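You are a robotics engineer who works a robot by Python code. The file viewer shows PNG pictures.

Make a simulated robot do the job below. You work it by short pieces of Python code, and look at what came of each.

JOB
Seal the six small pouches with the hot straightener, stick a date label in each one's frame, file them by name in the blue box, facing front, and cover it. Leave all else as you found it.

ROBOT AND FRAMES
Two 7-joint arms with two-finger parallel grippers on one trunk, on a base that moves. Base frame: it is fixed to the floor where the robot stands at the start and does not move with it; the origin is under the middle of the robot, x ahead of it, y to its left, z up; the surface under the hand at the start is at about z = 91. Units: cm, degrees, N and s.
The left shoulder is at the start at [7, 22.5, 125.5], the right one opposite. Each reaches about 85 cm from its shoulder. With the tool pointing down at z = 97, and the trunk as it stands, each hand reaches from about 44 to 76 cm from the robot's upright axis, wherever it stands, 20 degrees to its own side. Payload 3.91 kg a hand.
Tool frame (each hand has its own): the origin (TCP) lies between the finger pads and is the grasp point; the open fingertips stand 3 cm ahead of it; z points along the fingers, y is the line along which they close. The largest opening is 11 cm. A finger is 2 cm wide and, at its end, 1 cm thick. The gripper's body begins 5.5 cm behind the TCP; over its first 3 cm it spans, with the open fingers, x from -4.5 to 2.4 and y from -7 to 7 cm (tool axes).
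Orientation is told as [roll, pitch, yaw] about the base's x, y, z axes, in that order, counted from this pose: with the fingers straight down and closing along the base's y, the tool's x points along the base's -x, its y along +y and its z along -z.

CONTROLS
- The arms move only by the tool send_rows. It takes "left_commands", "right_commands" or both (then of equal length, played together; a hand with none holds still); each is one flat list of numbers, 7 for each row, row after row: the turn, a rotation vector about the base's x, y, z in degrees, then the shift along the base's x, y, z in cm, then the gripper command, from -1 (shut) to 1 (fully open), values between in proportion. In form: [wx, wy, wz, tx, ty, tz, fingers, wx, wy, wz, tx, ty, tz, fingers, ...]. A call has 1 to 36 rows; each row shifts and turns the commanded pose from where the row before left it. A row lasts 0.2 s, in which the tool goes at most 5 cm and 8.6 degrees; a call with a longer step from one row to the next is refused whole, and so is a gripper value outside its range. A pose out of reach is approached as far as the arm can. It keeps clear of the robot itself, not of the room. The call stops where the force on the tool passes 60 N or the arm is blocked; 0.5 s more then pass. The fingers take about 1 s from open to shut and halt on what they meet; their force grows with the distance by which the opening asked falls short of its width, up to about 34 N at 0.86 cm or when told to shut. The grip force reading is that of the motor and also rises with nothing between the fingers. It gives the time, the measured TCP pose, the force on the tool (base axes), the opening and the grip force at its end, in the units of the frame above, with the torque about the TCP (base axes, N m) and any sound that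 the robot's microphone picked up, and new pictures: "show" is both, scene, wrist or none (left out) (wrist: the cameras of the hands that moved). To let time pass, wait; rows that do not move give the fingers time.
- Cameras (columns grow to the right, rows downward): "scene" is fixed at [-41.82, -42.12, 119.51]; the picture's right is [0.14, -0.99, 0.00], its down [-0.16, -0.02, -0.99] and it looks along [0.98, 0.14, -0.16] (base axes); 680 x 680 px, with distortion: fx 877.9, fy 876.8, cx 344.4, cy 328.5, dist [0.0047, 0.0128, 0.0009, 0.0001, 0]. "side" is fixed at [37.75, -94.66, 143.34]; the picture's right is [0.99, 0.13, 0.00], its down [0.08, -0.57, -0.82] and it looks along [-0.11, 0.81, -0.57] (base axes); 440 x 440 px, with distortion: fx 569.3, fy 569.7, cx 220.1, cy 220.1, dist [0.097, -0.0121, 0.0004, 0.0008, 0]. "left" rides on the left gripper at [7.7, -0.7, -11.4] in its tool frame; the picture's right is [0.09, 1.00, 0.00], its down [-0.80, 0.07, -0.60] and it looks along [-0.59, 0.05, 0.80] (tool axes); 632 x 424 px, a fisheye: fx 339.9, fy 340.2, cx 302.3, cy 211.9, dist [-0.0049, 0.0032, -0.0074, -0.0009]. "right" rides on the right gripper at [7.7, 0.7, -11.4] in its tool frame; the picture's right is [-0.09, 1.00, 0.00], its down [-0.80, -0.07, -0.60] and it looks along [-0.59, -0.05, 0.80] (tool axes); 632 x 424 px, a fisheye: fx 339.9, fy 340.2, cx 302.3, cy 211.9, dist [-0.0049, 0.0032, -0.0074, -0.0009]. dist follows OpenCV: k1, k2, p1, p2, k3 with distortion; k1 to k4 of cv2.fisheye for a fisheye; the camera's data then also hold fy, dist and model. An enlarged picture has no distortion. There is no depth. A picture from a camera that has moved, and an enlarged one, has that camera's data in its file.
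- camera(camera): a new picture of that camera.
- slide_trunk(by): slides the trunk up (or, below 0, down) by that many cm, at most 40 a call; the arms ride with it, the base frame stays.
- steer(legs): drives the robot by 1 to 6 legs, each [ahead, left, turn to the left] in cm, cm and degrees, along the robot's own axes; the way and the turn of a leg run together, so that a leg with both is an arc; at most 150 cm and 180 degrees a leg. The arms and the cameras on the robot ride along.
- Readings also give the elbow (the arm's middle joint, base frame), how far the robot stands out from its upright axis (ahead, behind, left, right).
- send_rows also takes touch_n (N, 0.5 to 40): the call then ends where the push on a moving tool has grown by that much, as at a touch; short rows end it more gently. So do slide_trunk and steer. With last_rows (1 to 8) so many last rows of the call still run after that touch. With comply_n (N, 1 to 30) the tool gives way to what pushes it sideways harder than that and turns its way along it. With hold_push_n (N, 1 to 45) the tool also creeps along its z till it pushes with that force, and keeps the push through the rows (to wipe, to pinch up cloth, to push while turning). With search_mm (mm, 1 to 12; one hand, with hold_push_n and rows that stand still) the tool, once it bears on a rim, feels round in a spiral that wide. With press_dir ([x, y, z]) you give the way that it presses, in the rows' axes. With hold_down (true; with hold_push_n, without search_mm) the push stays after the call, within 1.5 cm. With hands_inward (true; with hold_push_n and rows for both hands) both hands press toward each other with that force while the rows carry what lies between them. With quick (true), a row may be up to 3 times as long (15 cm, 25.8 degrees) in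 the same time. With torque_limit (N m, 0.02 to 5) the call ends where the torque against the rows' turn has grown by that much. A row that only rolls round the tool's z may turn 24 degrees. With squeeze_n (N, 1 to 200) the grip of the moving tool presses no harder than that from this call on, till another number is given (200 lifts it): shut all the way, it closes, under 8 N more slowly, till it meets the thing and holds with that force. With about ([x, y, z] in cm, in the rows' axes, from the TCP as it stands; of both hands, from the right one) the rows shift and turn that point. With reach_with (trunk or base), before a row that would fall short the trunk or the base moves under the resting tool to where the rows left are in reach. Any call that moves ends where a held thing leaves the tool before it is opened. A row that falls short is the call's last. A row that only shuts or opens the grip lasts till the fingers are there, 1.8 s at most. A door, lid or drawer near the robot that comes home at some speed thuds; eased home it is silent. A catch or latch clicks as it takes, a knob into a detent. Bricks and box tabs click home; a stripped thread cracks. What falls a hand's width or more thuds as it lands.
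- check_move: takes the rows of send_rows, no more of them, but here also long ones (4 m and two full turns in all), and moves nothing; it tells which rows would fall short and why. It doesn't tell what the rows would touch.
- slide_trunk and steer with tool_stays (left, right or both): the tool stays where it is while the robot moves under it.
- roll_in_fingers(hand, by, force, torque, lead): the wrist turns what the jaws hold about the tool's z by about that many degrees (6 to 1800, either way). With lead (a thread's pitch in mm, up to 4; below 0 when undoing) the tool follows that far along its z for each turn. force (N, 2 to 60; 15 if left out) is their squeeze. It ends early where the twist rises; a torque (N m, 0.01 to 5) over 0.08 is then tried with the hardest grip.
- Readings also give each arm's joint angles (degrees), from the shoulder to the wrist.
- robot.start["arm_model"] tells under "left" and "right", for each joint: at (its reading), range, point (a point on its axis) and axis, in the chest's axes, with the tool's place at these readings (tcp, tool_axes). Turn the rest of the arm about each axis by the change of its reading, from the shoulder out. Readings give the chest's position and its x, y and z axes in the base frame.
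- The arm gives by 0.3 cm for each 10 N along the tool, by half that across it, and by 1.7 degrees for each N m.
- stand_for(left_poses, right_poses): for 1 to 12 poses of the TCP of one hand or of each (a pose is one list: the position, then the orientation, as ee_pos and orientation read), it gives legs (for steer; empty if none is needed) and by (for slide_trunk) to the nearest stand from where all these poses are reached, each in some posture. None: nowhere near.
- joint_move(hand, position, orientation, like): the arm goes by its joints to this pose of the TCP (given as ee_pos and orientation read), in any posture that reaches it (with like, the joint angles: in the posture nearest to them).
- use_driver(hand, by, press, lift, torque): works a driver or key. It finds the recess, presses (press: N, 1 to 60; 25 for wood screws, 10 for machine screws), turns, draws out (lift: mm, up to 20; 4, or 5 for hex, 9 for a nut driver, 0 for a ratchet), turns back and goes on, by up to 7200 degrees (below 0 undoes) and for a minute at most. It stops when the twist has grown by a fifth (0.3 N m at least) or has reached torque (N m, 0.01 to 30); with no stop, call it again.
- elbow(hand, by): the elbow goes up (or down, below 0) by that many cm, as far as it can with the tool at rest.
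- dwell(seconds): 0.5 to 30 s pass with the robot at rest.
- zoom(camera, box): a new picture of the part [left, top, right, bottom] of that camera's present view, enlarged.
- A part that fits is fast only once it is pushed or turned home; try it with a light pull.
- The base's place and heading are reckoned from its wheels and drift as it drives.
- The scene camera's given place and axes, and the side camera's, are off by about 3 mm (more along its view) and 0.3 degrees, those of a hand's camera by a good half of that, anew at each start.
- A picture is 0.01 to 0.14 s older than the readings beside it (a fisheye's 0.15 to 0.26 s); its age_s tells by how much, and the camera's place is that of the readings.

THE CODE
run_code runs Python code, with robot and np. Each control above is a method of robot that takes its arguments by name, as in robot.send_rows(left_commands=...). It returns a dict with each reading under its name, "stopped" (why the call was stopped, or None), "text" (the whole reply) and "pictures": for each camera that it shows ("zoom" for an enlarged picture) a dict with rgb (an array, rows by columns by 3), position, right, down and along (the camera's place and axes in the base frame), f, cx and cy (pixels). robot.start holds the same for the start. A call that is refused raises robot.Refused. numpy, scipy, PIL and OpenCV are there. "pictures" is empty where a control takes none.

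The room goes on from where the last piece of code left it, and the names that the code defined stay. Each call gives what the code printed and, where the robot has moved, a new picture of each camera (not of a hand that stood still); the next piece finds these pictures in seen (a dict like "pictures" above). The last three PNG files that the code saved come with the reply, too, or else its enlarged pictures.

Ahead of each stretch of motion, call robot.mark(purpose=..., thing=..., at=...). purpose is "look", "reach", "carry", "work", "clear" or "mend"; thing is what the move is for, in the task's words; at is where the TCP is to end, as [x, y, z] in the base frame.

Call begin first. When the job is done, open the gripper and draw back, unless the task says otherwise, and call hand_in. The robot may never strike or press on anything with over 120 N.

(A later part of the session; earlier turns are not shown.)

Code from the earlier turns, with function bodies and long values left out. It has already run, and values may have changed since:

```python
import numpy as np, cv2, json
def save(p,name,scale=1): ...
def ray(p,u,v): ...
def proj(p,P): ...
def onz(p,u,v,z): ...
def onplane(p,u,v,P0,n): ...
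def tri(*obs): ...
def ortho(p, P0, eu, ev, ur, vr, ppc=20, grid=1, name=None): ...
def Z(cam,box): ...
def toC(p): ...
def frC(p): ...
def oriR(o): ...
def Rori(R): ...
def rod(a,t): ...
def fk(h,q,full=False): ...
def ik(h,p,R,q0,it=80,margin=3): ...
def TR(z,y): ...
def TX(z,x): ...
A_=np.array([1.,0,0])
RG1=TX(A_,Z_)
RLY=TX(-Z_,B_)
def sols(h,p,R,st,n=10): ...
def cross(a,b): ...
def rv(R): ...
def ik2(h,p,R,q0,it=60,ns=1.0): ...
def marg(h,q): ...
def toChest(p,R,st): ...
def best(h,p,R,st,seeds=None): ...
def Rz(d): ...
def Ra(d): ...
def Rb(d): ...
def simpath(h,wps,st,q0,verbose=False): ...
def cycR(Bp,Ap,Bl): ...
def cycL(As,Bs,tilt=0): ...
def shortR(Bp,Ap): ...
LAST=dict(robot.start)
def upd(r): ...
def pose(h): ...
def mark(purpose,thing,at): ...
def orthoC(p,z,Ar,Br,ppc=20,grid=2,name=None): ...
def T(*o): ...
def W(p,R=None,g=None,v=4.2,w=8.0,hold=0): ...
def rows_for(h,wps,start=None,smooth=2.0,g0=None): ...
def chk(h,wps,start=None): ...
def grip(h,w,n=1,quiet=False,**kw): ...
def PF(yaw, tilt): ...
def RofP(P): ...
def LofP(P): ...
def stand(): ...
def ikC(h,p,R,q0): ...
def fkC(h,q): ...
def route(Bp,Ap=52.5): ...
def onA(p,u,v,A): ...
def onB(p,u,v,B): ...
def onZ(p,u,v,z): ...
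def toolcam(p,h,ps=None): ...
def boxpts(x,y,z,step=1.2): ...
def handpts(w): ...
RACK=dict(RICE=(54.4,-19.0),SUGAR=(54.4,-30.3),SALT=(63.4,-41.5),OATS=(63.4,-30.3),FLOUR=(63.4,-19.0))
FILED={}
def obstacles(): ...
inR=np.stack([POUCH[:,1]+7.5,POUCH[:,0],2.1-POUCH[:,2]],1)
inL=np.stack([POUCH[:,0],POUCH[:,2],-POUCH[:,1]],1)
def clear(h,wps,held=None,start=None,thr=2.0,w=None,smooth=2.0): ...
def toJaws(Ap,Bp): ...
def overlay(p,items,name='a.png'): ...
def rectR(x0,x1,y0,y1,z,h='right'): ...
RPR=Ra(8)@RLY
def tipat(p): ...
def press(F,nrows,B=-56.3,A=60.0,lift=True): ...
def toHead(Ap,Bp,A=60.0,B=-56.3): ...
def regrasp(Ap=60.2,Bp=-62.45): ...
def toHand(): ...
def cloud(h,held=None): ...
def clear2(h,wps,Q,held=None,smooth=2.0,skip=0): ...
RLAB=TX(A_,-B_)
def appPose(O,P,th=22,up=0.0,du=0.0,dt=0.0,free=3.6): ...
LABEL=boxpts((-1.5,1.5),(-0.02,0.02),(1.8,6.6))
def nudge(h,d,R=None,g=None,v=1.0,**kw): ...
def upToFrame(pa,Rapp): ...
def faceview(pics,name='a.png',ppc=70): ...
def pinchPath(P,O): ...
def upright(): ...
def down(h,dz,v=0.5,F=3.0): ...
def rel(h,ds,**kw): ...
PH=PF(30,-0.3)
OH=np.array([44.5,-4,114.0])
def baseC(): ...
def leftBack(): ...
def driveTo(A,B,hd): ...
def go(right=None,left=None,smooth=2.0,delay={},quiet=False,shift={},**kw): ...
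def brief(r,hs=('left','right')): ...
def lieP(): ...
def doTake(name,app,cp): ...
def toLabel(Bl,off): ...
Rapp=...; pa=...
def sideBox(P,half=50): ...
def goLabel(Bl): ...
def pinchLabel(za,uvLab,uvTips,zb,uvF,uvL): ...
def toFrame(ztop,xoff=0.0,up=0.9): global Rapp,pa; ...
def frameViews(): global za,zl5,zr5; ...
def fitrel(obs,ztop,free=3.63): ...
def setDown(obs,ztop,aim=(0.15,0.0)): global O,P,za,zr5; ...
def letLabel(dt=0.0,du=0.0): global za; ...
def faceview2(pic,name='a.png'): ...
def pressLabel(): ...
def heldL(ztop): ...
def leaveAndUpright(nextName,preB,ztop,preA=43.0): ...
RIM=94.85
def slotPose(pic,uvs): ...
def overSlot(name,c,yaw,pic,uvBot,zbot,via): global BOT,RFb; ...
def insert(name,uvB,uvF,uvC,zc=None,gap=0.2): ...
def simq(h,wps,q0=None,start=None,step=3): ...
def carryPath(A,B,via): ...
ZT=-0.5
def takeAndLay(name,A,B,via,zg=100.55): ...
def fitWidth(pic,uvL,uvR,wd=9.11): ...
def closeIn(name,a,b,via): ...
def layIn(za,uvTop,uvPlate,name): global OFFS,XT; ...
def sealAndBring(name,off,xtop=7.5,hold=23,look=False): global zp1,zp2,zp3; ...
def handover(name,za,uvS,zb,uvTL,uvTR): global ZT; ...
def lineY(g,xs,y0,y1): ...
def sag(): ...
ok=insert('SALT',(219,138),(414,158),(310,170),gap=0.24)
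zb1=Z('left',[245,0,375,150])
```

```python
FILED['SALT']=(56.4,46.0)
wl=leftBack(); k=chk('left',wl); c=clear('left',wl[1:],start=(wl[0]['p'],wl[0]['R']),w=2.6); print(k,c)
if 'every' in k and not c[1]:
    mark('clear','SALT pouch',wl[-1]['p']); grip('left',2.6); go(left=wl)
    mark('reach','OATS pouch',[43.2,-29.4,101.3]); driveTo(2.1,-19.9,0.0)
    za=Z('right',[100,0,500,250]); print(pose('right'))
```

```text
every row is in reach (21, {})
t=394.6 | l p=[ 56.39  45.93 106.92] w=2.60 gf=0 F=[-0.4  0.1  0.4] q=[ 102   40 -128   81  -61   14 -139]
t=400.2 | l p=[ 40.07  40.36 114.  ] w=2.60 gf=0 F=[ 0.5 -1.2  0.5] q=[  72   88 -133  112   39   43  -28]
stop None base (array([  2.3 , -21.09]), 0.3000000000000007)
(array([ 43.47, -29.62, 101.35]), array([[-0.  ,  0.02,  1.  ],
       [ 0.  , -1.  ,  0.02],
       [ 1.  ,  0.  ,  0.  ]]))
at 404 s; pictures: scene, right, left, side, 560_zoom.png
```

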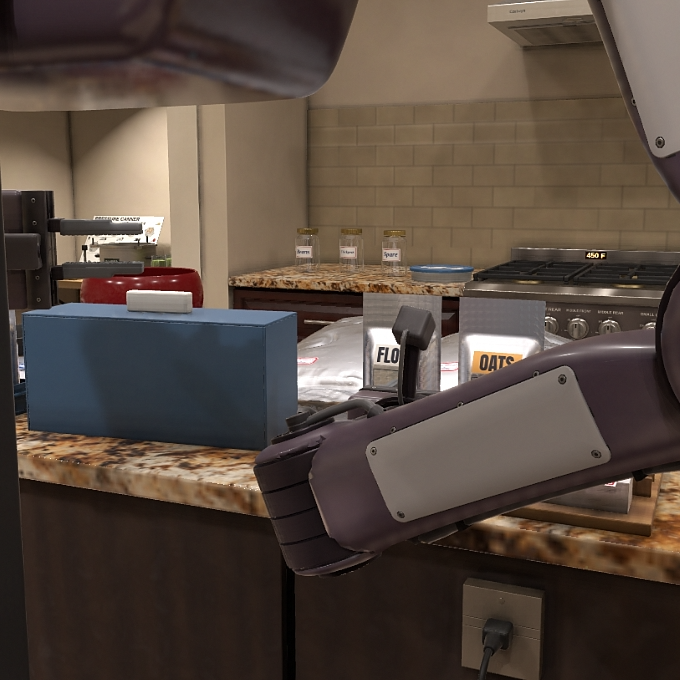

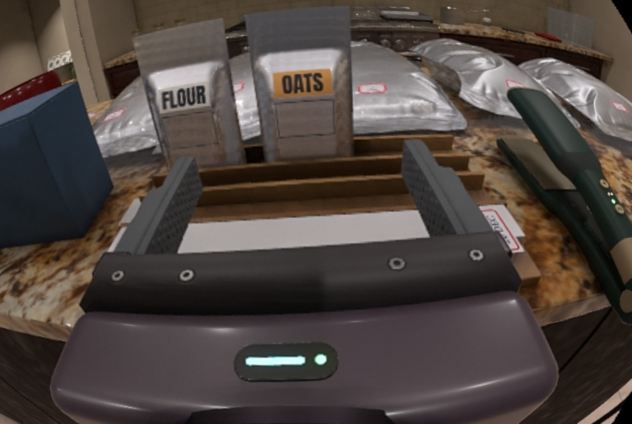

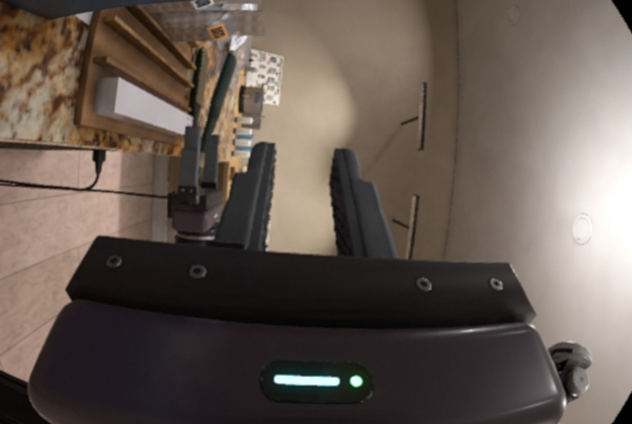

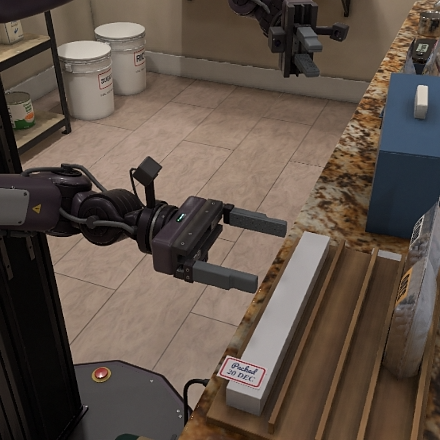

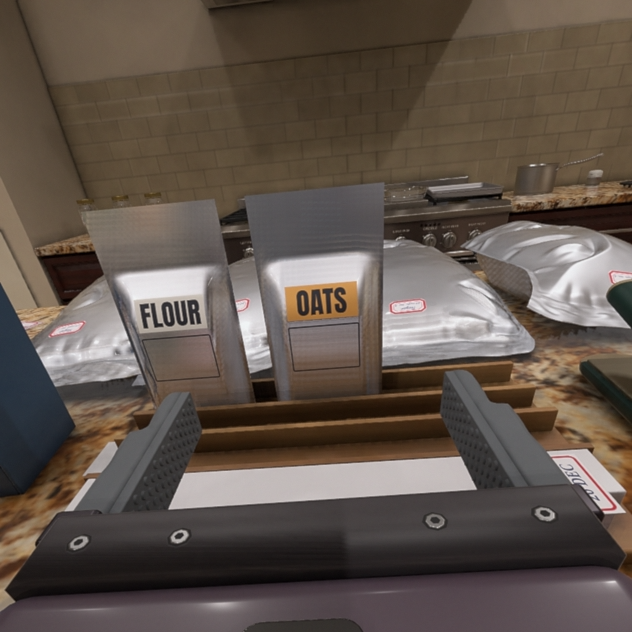

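```python
q=[onA(za,*uv,63.35) for uv in ((245,196),(384,183),(81,212),(215,199))]; print(q)
Bp=(q[0][1]+q[1][1])/2; RACK['FLOUR']=(63.35,(q[2][1]+q[3][1])/2); RACK.pop('OATS',None)
w=[W([53,Bp-0.05,100.9],RG1,g=10.25,v=3.5),W([58.4,Bp-0.05,100.6],RG1,v=2.5,hold=1)]
via=[W([57,-37,110.5],Rz(3)@Rb(10)@RG1)]
OFF=np.array([0.3,Bp+29.4+0.45,0]); print(OFF)
cp=carryPath(63.35,Bp,via); k=chk('right',w+[W([61.25,Bp,100.5],RG1)]+cp); print(k,clear('right',cp,inR,start=(np.array([61.25,Bp,100.5]),RG1),w=9.2,thr=1.6,smooth=1.5))
if 'every' in k and abs(Bp+29.5)<1:
    mark('reach','OATS pouch',[61.25,Bp,100.5]); go(right=w,smooth=1.5); za=Z('right',[150,0,470,250])
```

```text
[array([ 63.35, -24.67, 107.81]), array([ 63.35, -33.87, 107.75]), array([ 63.35, -13.25, 107.85]), array([ 63.35, -22.63, 107.81])]
[0.3  0.58 0.  ]
every row is in reach (24, {('fing', 'FLOUR'): (0.7, 1), ('fing', 'FLOURtop'): (1.0, 0), ('body', 'bar'): (1.4, 0), ('held', 'counter'): (1.4, 23), ('held', 'rack'): (0.0, 0), ('held', 'head'): (0.8, 20)})
t=405.5 | r p=[ 58.23 -29.44 100.63] w=10.27 gf=0 F=[-0.   0.1 -0.5] q=[  11   16  -62   73   58   -2 -149]
at 405 s; pictures: scene, right, side, 564_zoom.png
```

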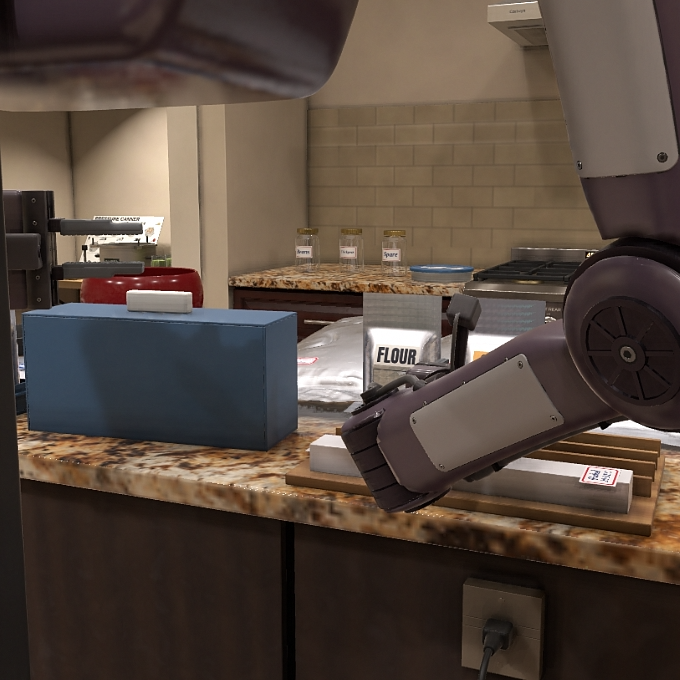

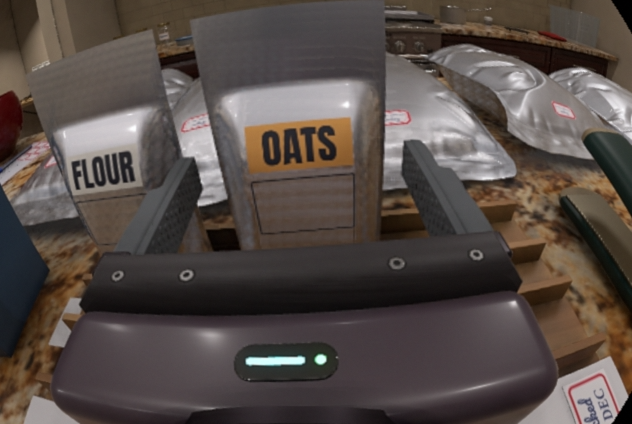

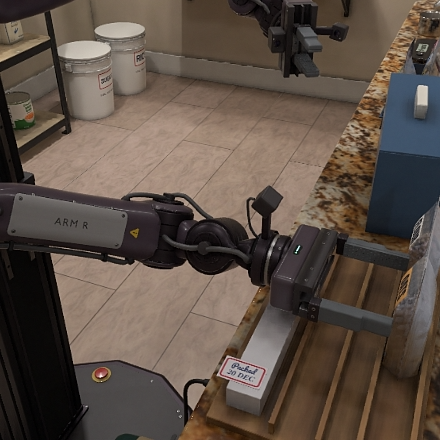

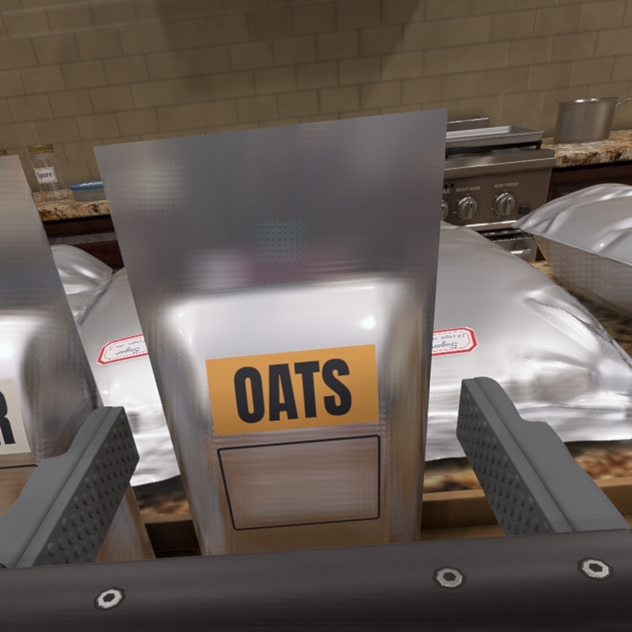

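```python
a,b=fitWidth(za,(93.5,146.5),(447.5,108.5),wd=9.1); print(a,b)
OFF=np.array([0.3,0.4,0])
if 4<a[2]<5.5 and closeIn('OATS',a,b,via): za=Z('right',[140,0,480,60])
```

```text
[ 7.2  -4.58  4.9 ] [7.2  4.52 4.9 ]
[ 61.03 -29.52 100.5 ] every row is in reach
t=408.1 | r p=[ 61.25 -29.47 100.49] w=9.14 gf=16 F=[-0.6 -0.7 -0.4] q=[  15   14  -60   68   54   -2 -148]
t=414.1 | r p=[ 60.2  -67.92  96.07] w=9.14 gf=16 F=[-0.   0.4 -1.2] q=[  75   32 -125   26  -55   30 -172]
at 414 s; pictures: scene, right, side, 570_zoom.png
```

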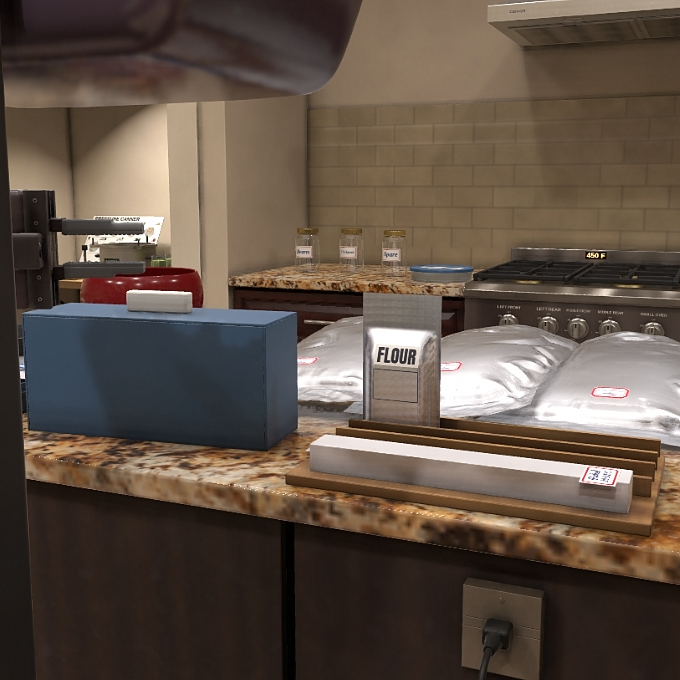

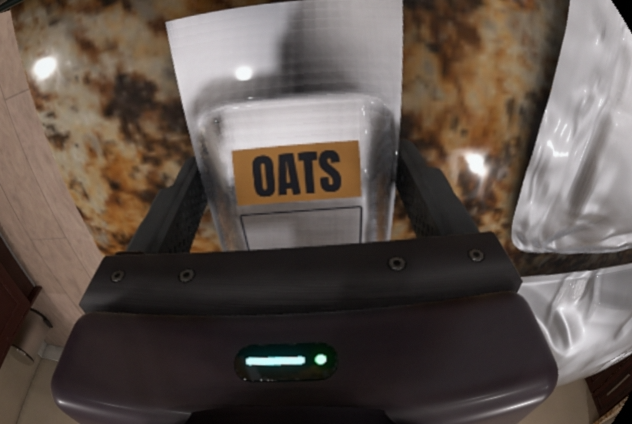

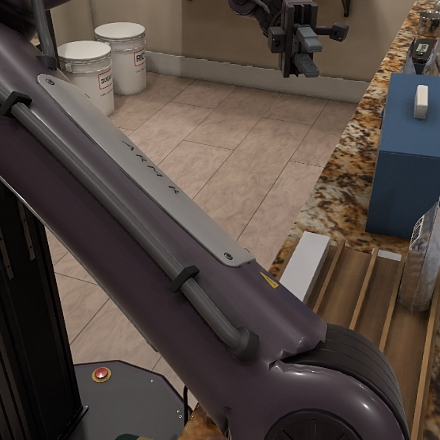

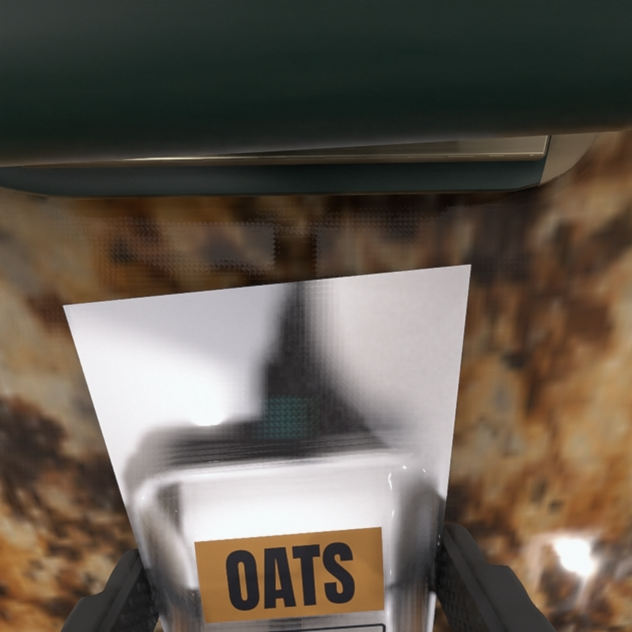

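```python
print(pose('right')[1].round(3), LAST['right_joint angles'])
print('plate',[onZ(za,*uv,92.85) for uv in ((544,154),(300,157),(130,160))])
print(fitWidth(za,(63.5,305.5),(470.5,264.5),wd=9.08))
```

```text
[[-0.    1.    0.  ]
 [ 1.    0.    0.01]
 [ 0.01  0.   -1.  ]] [75.1, 32.3, -125.0, 26.2, -55.1, 30.4, -172.0]
plate [array([ 66.19, -58.67,  92.85]), array([ 60.91, -58.25,  92.85]), array([ 57.21, -57.97,  92.85])]
(array([ 7.52, -4.84,  1.85]), array([7.45, 4.24, 1.85]))
at 414 s; pictures: none, as the robot has not moved
```

```python
def layIn(za,uvTop,uvPlate,name):
    global OFFS,XT,RY,YAW,PC
    t=fitWidth(za,*uvTop,wd=9.08); XT=np.mean([x[0] for x in t]); zm=t[0][2]; ym=np.mean([x[1] for x in t])+0.11
    e=onZ(za,*uvPlate[0],92.85); m=onZ(za,*uvPlate[1],92.85); d=(e-m)/np.linalg.norm(e-m); YAW=float(np.degrees(np.arctan2(d[1],d[0]))); nb=np.array([-d[1],d[0],0])
    RY=Rz(YAW)@RLY; c=e-5.8*d; PC=c+2.15*nb
    L_=c+nb*(3.3-XT)-d*ym; L_[2]=92.88+np.clip(zm,1.9,2.35); print('top',t,'xtop %.2f yaw %.1f'%(XT,YAW),'plate centre',PC,'lie',L_)
    if np.abs(PC[:2]-[60.5,-56.4]).max()>2 or not 7<XT<8.3 or abs(YAW)>12: return False
    w=[W(L_-nb*3.2+[0,0,0.9],RY,v=2.2),W(L_+[0,0,0.6],RY,v=2.2),W(L_,RY,v=0.5)]
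    k=chk('right',w); print(k)
    if 'every' not in k: return False
    mark('carry',name+' pouch',L_); go(right=w,smooth=1.5); return True
layIn(za,[(63.5,305.5),(470.5,264.5)],[(544,154),(130,160)],'OATS')
```

```text
top (array([ 7.52, -4.84,  1.85]), array([7.45, 4.24, 1.85])) xtop 7.48 yaw -4.4 plate centre [ 60.57 -56.08  92.85] lie [ 60.28 -62.41  94.78]
every row is in reach
t=416.2 | r p=[ 60.45 -62.19  94.63] w=9.14 gf=16 F=[-0.3  0.6 -0.2] q=[  76   33 -119   36  -57   21 -162]
at 416 s; pictures: scene, right, side
```

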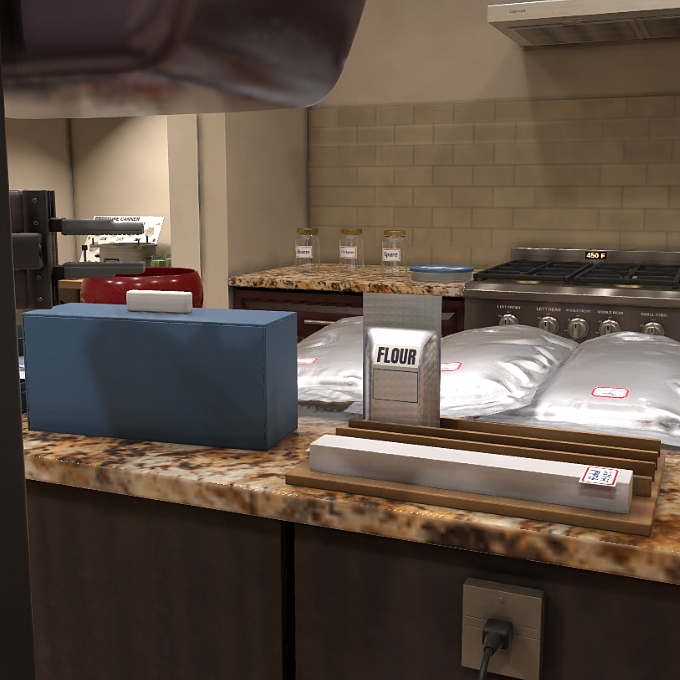

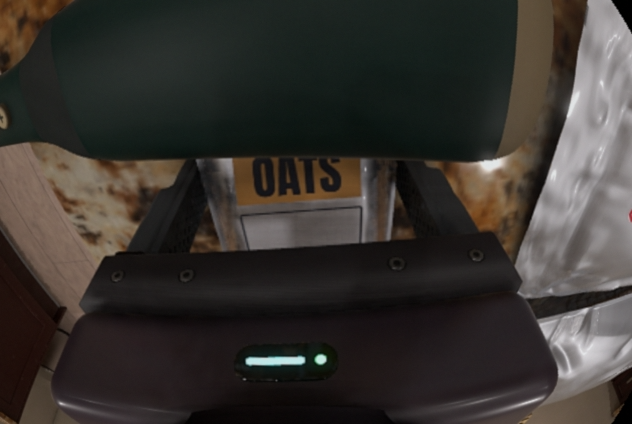

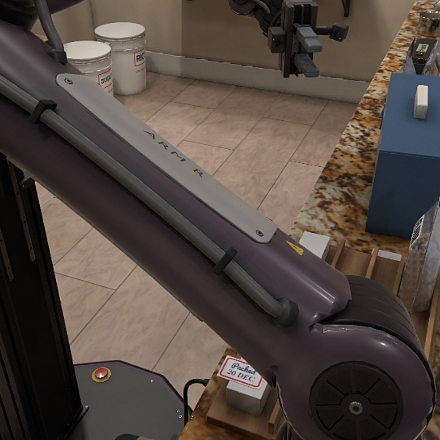

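```python
def sealAndBring(name,xtop=7.5,holds=(23,),F=18):
    p0=pose('right')[0]; Ap,Bp,_=p0; A=PC[0]-0.5; B=PC[1]-0.05; nb=Rz(YAW)@[0,1,0]
    HP=OH+PH@[0,-xtop,2.1]; g=np.array([Ap,Bp,94.95]); ent=g-nb*6.0+[-0.1,0,1.45]
    back=[W(g-nb*0.5+[0,0,0.65],RY,v=1),W(ent,RY,v=3),W([59.3,-68.3,106],RY),W([55,-55,116],Rz(8)@RLY),W(HP+[2,-7,0.6],Rz(-3)@RofP(PH)),W(HP,RofP(PH),v=3)]
    k=chk('right',back); c=clear('right',back[2:],inR,start=(ent,RY),w=9.2); print(k,c)
    if 'every' not in k: return False
    mark('clear',name+' pouch',[Ap,Bp,99.5]); grip('right',11,quiet=True,squeeze_n=200)
    mark('reach','straightener',tipat([A,B,99.3]))
    go(right=[W([Ap,Bp,99.5],RY,g=11,v=3.5),W([Ap-0.1,Bp+0.7,104.3],RY,g=0,v=3),W(tipat([A,B,101.3]),RPR,v=2.0),W(tipat([A,B,99.3]),RPR,v=1.5)],smooth=1.5,quiet=True)
    mark('work','straightener',tipat([A+0.5,B,95.0]))
    go(right=[W(tipat([A+0.5,B,95.3]),RPR,v=1.3)],smooth=1,quiet=True)
    for h in holds:
        r=upd(robot.send_rows(right_commands=[0,0,0,0,0,0,-1]*h,hold_push_n=F)); brief(r,['right'])
    mark('reach',name+' pouch',g)
    go(right=[W(tipat([A,B,100.9]),RPR,g=0,v=3),W([Ap,Bp-0.3,103.4],RY,g=11,v=2.0),W([Ap,Bp,100],RY,v=1.4),W(g,RY,v=2.2)],smooth=1.5,shift={'right':np.array([0.15,0.25,-0.87])*F/18},quiet=True)
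    mark('work',name+' pouch',g); grip('right',0,squeeze_n=18)
    if not 9.0<LAST['right_grip_width']<9.35: print('odd grip'); return False
    mark('carry',name+' pouch',HP)
    go(right=back,smooth=1.5); return True
if sealAndBring('OATS',XT+0.1,holds=(23,23),F=25):
    za=Z('left',[230,60,390,260]); zb=Z('right',[160,0,420,160])
```

```text
every row is in reach (20, {('held', 'head'): (1.2, 2)})
['heard: click']
t=425.2 | r p=[ 60.66 -56.56  98.06] w=0.00 gf=26 F=[-3.4 -4.1 24.7] q=[  81   36 -118   48  -57   23 -161]
t=430.0 | r p=[ 60.7  -56.56  98.06] w=0.00 gf=26 F=[-5.1 -3.2 25. ] q=[  81   36 -118   48  -57   23 -161]
 !! right off target by [-0.35 -0.37  0.13]
t=434.2 | r p=[ 60.12 -62.55  95.12] w=9.15 gf=16 F=[ 1.4  0.2 -0.9] q=[  78   35 -121   40  -56   21 -161]
t=439.8 | r p=[ 48.42 -10.4  115.9 ] w=9.15 gf=15 F=[ 0.9  0.5 -0.7] q=[ 106   -9 -110   75  -72   21 -126]
at 440 s; pictures: scene, right, side, 584_zoom.png, 585_zoom.png
```

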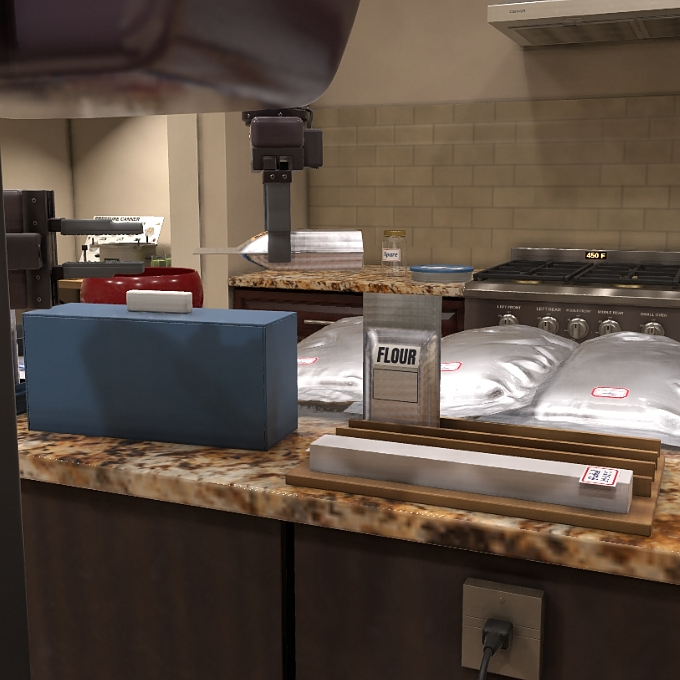

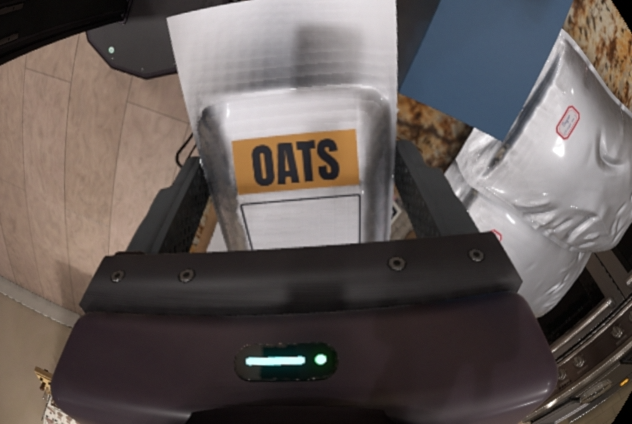

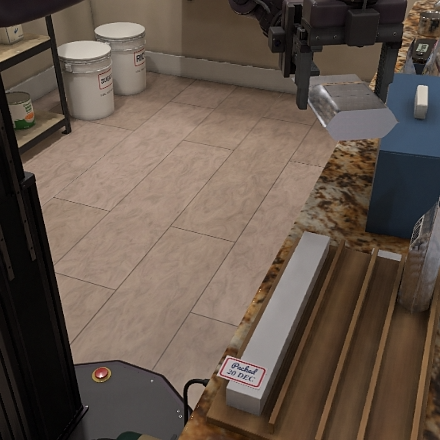

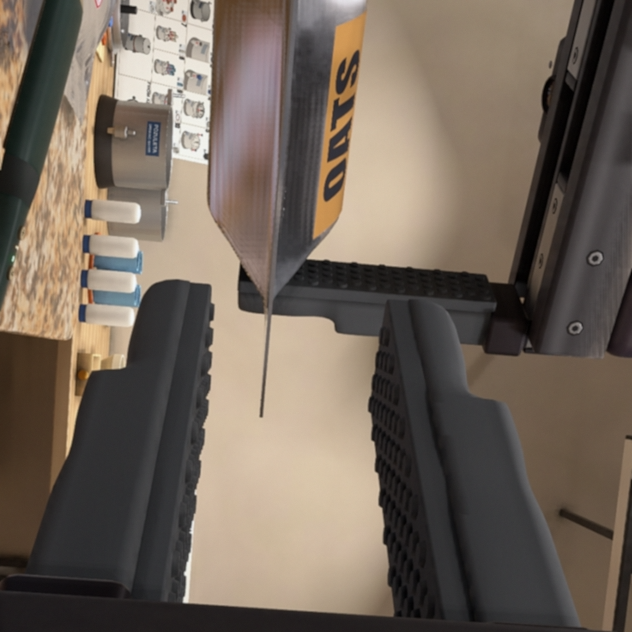

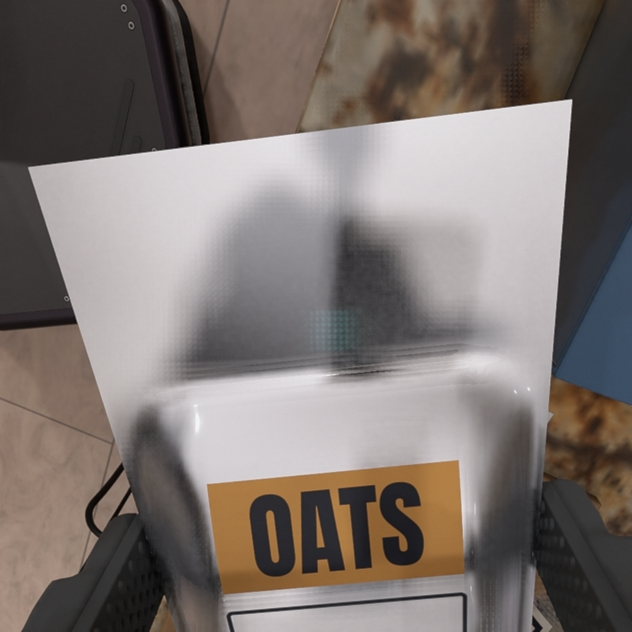

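```python
def handover(name,za,uvS,zb,uvTL,uvTR):
    global ZT
    tl=toolcam(za,'left'); s=onplane(tl,*uvS,[-4.6,0,0],A_)
    a,b=fitWidth(zb,uvTL,uvTR,wd=9.08); m=(a+b)/2; m[1]+=0.11
    pR,RR=pose('right'); pL,RL=pose('left'); kin=RL.T@(pR+RR@m-pL)
    e=RR@(b-a); dy=np.degrees(np.arctan2(e[1],e[0]))-30; print('L cam',s,'R cam',a,b,'kin',kin,'yaw %.1f'%dy)
    d=np.array([kin[0]-0.15,0.6*(s[1]-0.08)+0.4*kin[1],kin[2]+0.2]); tgt=pL+RL@d; print('move',d)
    if abs(d[0])>1.3 or abs(d[1])>0.9 or abs(d[2]-9)>2 or abs(dy)>3: return False
    mark('reach',name+' pouch',tgt); go(left=[W(tgt,Rz(dy)@LofP(PH),g=2.0,v=2.8)],quiet=True)
    mark('work',name+' pouch',tgt); r=grip('left',0,squeeze_n=200,quiet=True); brief(r)
    if LAST['left_gripper_force']<30: return False
    pR,RR=pose('right'); pL,RL=pose('left'); ZT=float((RL.T@(pR+RR@m-pL))[2]); print('ZT %.2f'%ZT)
    mark('clear',name+' pouch',pR+[0,0,6]); r=grip('right',11,squeeze_n=200,quiet=True); return True
ok=handover('OATS',za,(261.5,416),zb,(28,167),(572,99))
OFF=np.array([0.4,0.8,0]); Bl=-42.85
wp=toLabel(Bl,OFF); print([w['p'] for w in wp]); print(chk('right',wp+[W([43.6,Bl+0.8,95.1]),W([42,Bl+0.8,99])]),clear('right',wp,thr=3))
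for o in simq('right',wp): print(o)
```

```text
L cam [-4.6  -0.09  8.08] R cam [ 7.72 -4.77  2.35] [7.84 4.31 2.35] kin [-0.02 -0.5   8.17] yaw 1.1
move [-0.17 -0.3   8.37]
t=442.5 | l p=[ 44.29  -4.02 113.88] w=0.08 gf=34 F=[ 1.7 -2.   0. ] q=[  66   77 -124  114   38   30  -30] | r p=[ 48.44 -10.44 115.89] w=9.15 gf=16 F=[-1.1  1.1  2.2] q=[ 106   -9 -110   75  -72   21 -126]
ZT -0.13
[array([ 48.89, -11.17, 122.3 ]), array([ 46., -34., 120.]), array([ 43., -38., 108.]), array([ 39.  , -37.92,  99.  ]), array([ 40.  , -42.05,  95.  ]), array([ 41.7 , -42.05,  95.  ])]
every row is in reach (35, {('fing', 'rack'): (0.0, 32), ('fing', 'bar'): (0.4, 33), ('fing', 'counter'): (1.4, 33)})
([123, -9, -120, 80, -60, 38, -119], np.float64(0.01))
([121, 44, -119, 120, -64, 12, -70], np.float64(0.0))
([42, 78, -86, 135, -4, -43, -91], np.float64(0.0))
([-30, 30, -42, 107, 50, 7, -96], np.float64(0.0))
([-29, 23, -32, 89, 45, 27, -64], np.float64(0.0))
([-27, 22, -32, 88, 44, 26, -64], np.float64(0.0))
at 443 s; pictures: scene, right, left, side
```

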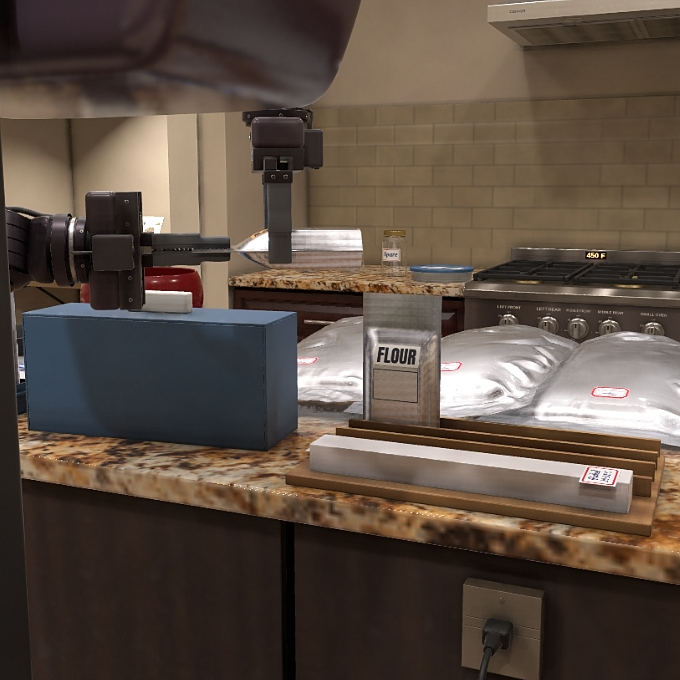

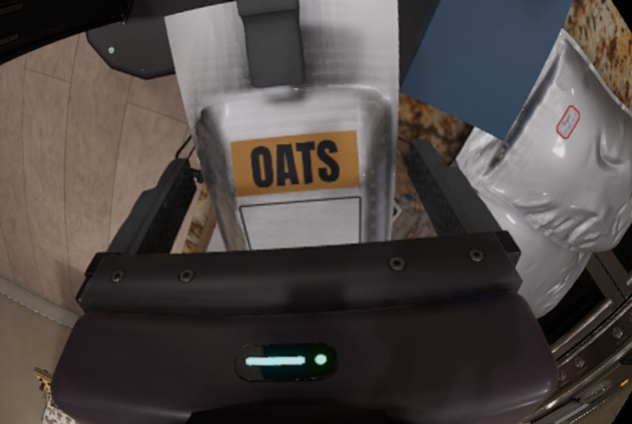

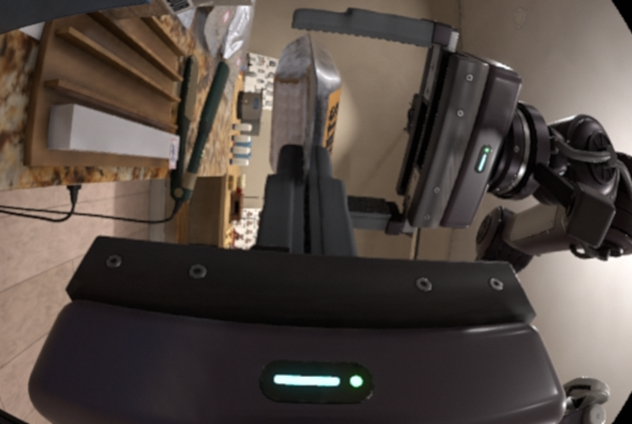

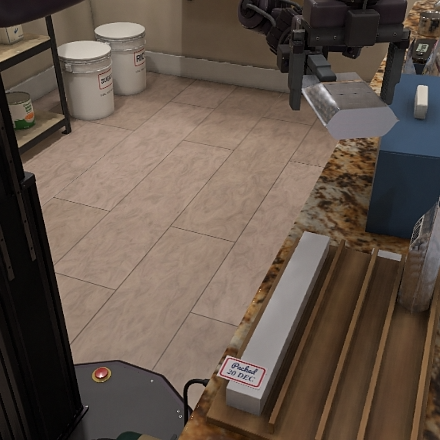

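```python
z1=Z('left',[90,140,210,260]); z2=Z('side',[60,430,220,440])
```

```text
at 443 s; pictures: 592_zoom.png, 593_zoom.png
```

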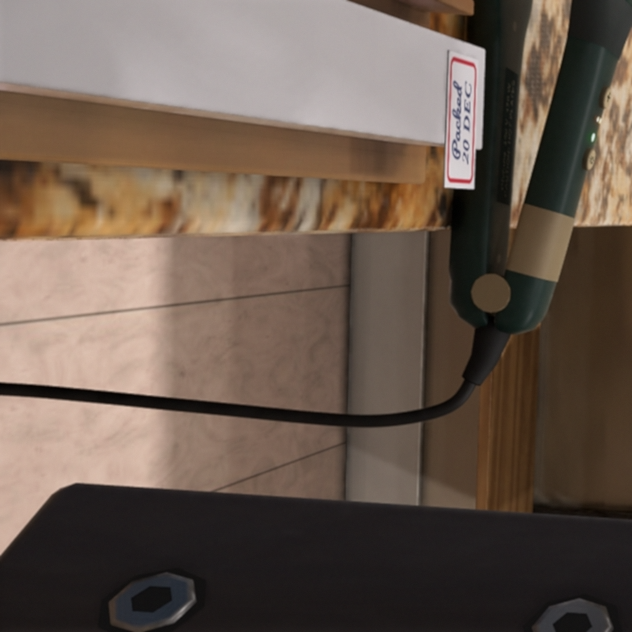

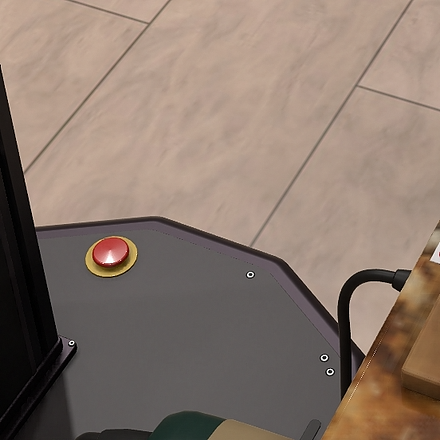

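```python
cord=np.array([onB(z1,*uv,-54.3) for uv in ((495,328),(475,380),(450,408),(400,420),(300,417),(100,395))]); print(cord)
print('hinge boss',onB(z1,491,293,-52.8),'side: tail',onZ(z2,170,412,94.0),onZ(z2,100,430,93.0))
cc=np.vstack([np.linspace(cord[i],cord[i+1],6) for i in range(5)]+[boxpts((37.3,45),(-56.3,-52.7),(91,95.5))])
wp2=wp+[W([43.7,Bl+0.8,95.1],RLAB)]
print(clear2('right',wp2,cc))
```

```text
[[ 39.27 -54.3   92.64]
 [ 36.82 -54.3   91.83]
 [ 35.45 -54.3   90.75]
 [ 34.74 -54.3   88.51]
 [ 34.57 -54.3   84.03]
 [ 34.97 -54.3   75.15]]
hinge boss [ 40.96 -52.8   92.89] side: tail [ 38.86 -53.46  94.  ] [ 36.47 -54.49  93.  ]
[42.1, 42.8, 43.4, 42.9, 41.3, 39.6, 38.0, 36.4, 33.7, 31.0, 28.4, 26.2, 25.5, 23.9, 22.3, 20.7, 19.2, 17.7, 15.8, 14.2, 13.2, 12.3, 11.7, 11.2, 10.4, 9.9, 10.0, 10.5, 10.5, 8.9, 7.9, 6.4, 5.3, 4.6, 3.8, 3.3]
at 443 s; pictures: none, as the robot has not moved
```

```python
OFF=np.array([0.3,0.8,0])
if goLabel(Bl):
    za=Z('right',[240,80,360,220]); zb=sideBox([45.5,Bl,95])
```

```text
every row is in reach every row is in reach
t=450.7 | r p=[ 41.56 -42.2   95.53] w=2.06 gf=0 F=[ 0.1  0.3 -0.2] q=[ -5  37 -71  84  75   5 -46] | l p=[ 45.64   4.95 113.48] w=0.08 gf=34 F=[ 0.1 -0.1 -1.8] q=[  64   81 -120  102   42   44  -19]
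 !! right off target by [-0.04 -0.15  0.53]
at 451 s; pictures: scene, right, left, side, 597_zoom.png, 598_zoom.png
```

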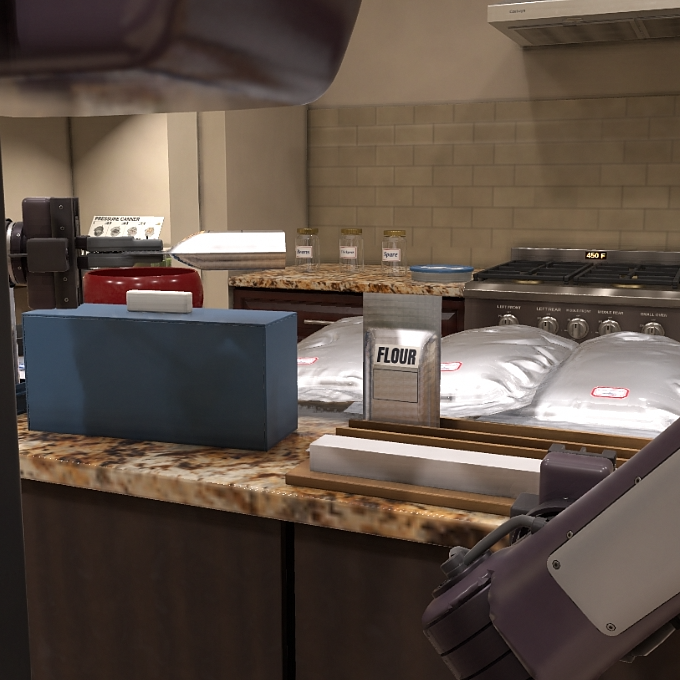

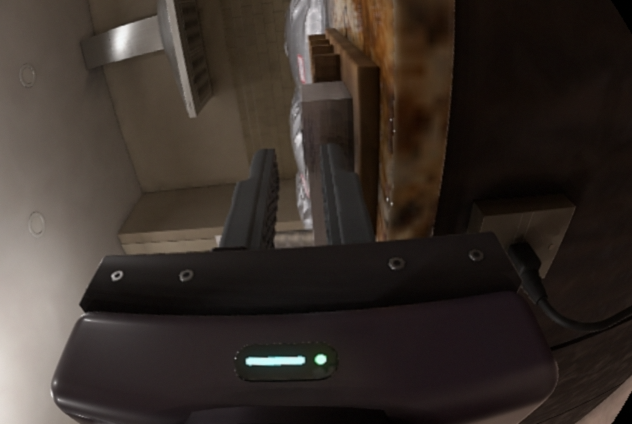

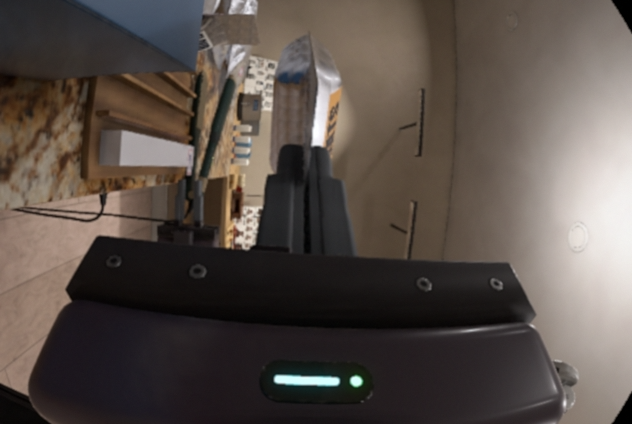

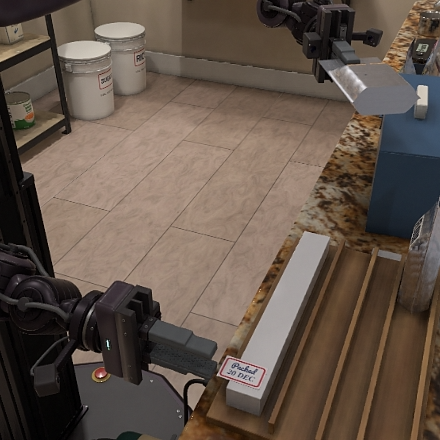

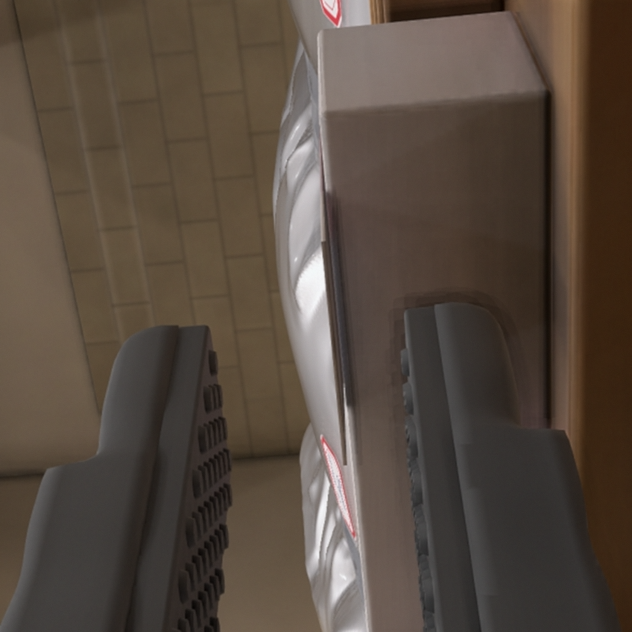

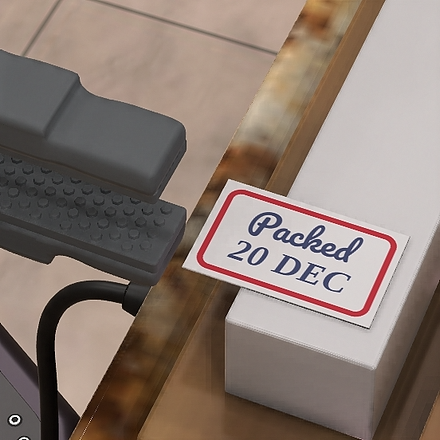

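```python
ZT=-0.3
if pinchLabel(za,[(324,242),(346,465)],[(209,326),(406,310)],zb,[(187,210),(155,269)],[(230,179),(182,267)]):
    if toFrame(ZT): frameViews()
```

```text
step [ 2.05  0.12 -0.19]
t=452.9 | r p=[ 43.5  -42.07  95.11] w=0.01 gf=30 F=[ 0.3 -0.4  0.2] q=[ -6  36 -66  82  70   7 -47]
1.8 right hand would fall short: row 4 (row 4: the arm would meet the robot's body; short by 6.8 cm and 6.0 degrees; another posture of the arm reaches the last pose; with reach_with the robot looks for a place from which the rows are in reach)
at 453 s; pictures: scene, right, side
```

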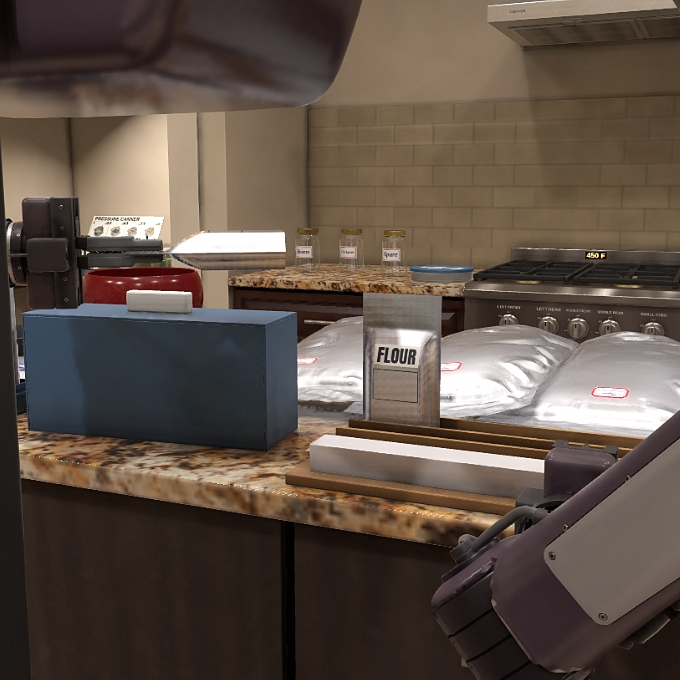

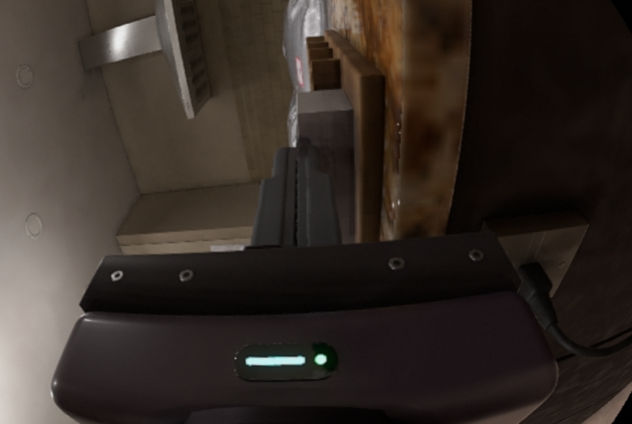

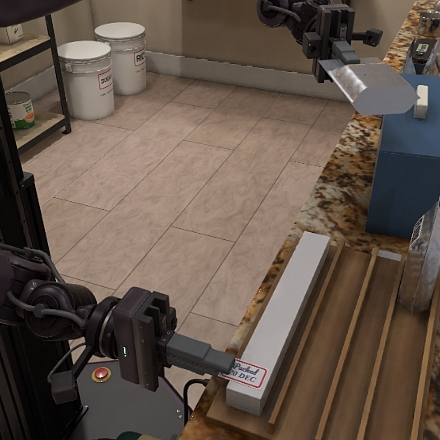

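```python
p0,_=pose('right'); Qc=cloud('left',inL+[0,0,ZT])
cands={}
for nm,mid in dict(a=[W([44,-22,108],Rz(18)@Rb(8)@RLAB)],b=[W([43,-20,103],Rz(10)@RLAB),W([43,-13,114],Rz(25)@Rb(15)@RLAB)],c=[W([46,-24,112],Rz(25)@Rb(10)@RLAB)],d=[W([44,-26,114],Rz(28)@Rb(18)@RLAB)]).items():
    wp=[W(p0+[-0.1,0,1.5],RLAB,v=1),W(p0+[-0.5,1,4],RLAB)]+mid+[W(pa+[-3.5,-2,2.5],Rapp),W(pa,Rapp,v=2)]; cands[nm]=wp
    print(nm,chk('right',wp)[:150],min(clear2('right',wp,Qc,LABEL,smooth=1.5)[:-2]),clear('right',wp[2:],LABEL,start=(wp[1]['p'],RLAB)),simq('right',wp)[-1])
```

```text
a every row is in reach 0.5 (15, {}) ([26, 9, -77, 109, 44, -51, -81], np.float64(0.0))
b every row is in reach 0.6 (15, {}) ([26, 9, -77, 109, 44, -51, -81], np.float64(0.0))
c every row is in reach 0.6 (15, {}) ([27, 9, -77, 109, 44, -51, -81], np.float64(0.0))
d every row is in reach 1.8 (15, {}) ([27, 9, -77, 109, 44, -51, -80], np.float64(0.0))
at 453 s; pictures: scene, side
```

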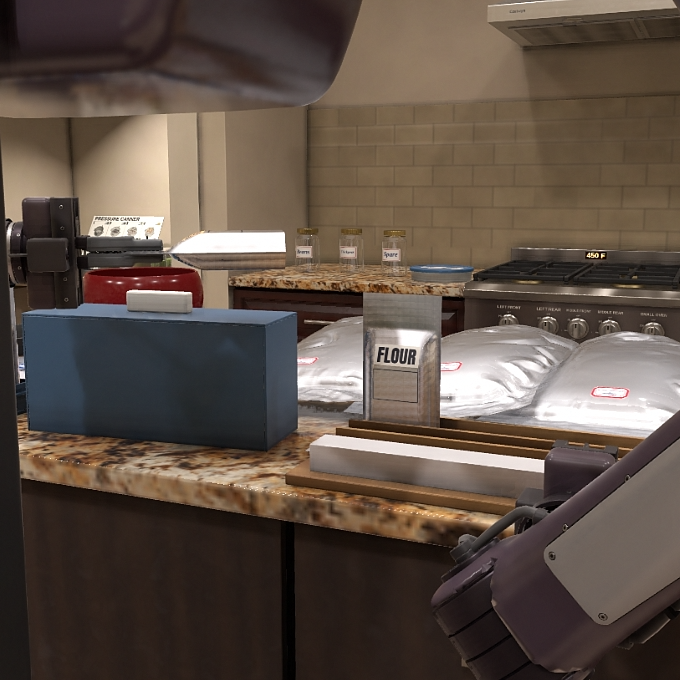

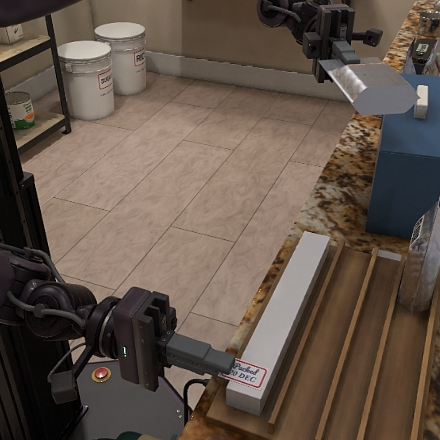

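```python
wp=cands['d']; c3=clear2('right',wp,cc,smooth=1.5); print(c3)
if min(c3)>2.5:
    mark('carry','date label',pa); go(right=wp+[W(pa,Rapp,hold=1)],smooth=1.5); frameViews()
```

```text
[3.7, 4.2, 4.7, 7.0, 10.6, 14.6, 18.8, 22.9, 26.5, 30.0, 33.7, 37.4, 40.1, 40.5, 40.5, 40.5]
t=456.6 | r p=[ 47.69  -5.01 118.54] w=0.01 gf=30 F=[ 0.2  0.1 -0.3] q=[ 19   6 -72 110  45 -48 -90]
at 457 s; pictures: scene, right, side, 610_zoom.png, 611_zoom.png, 612_zoom.png
```

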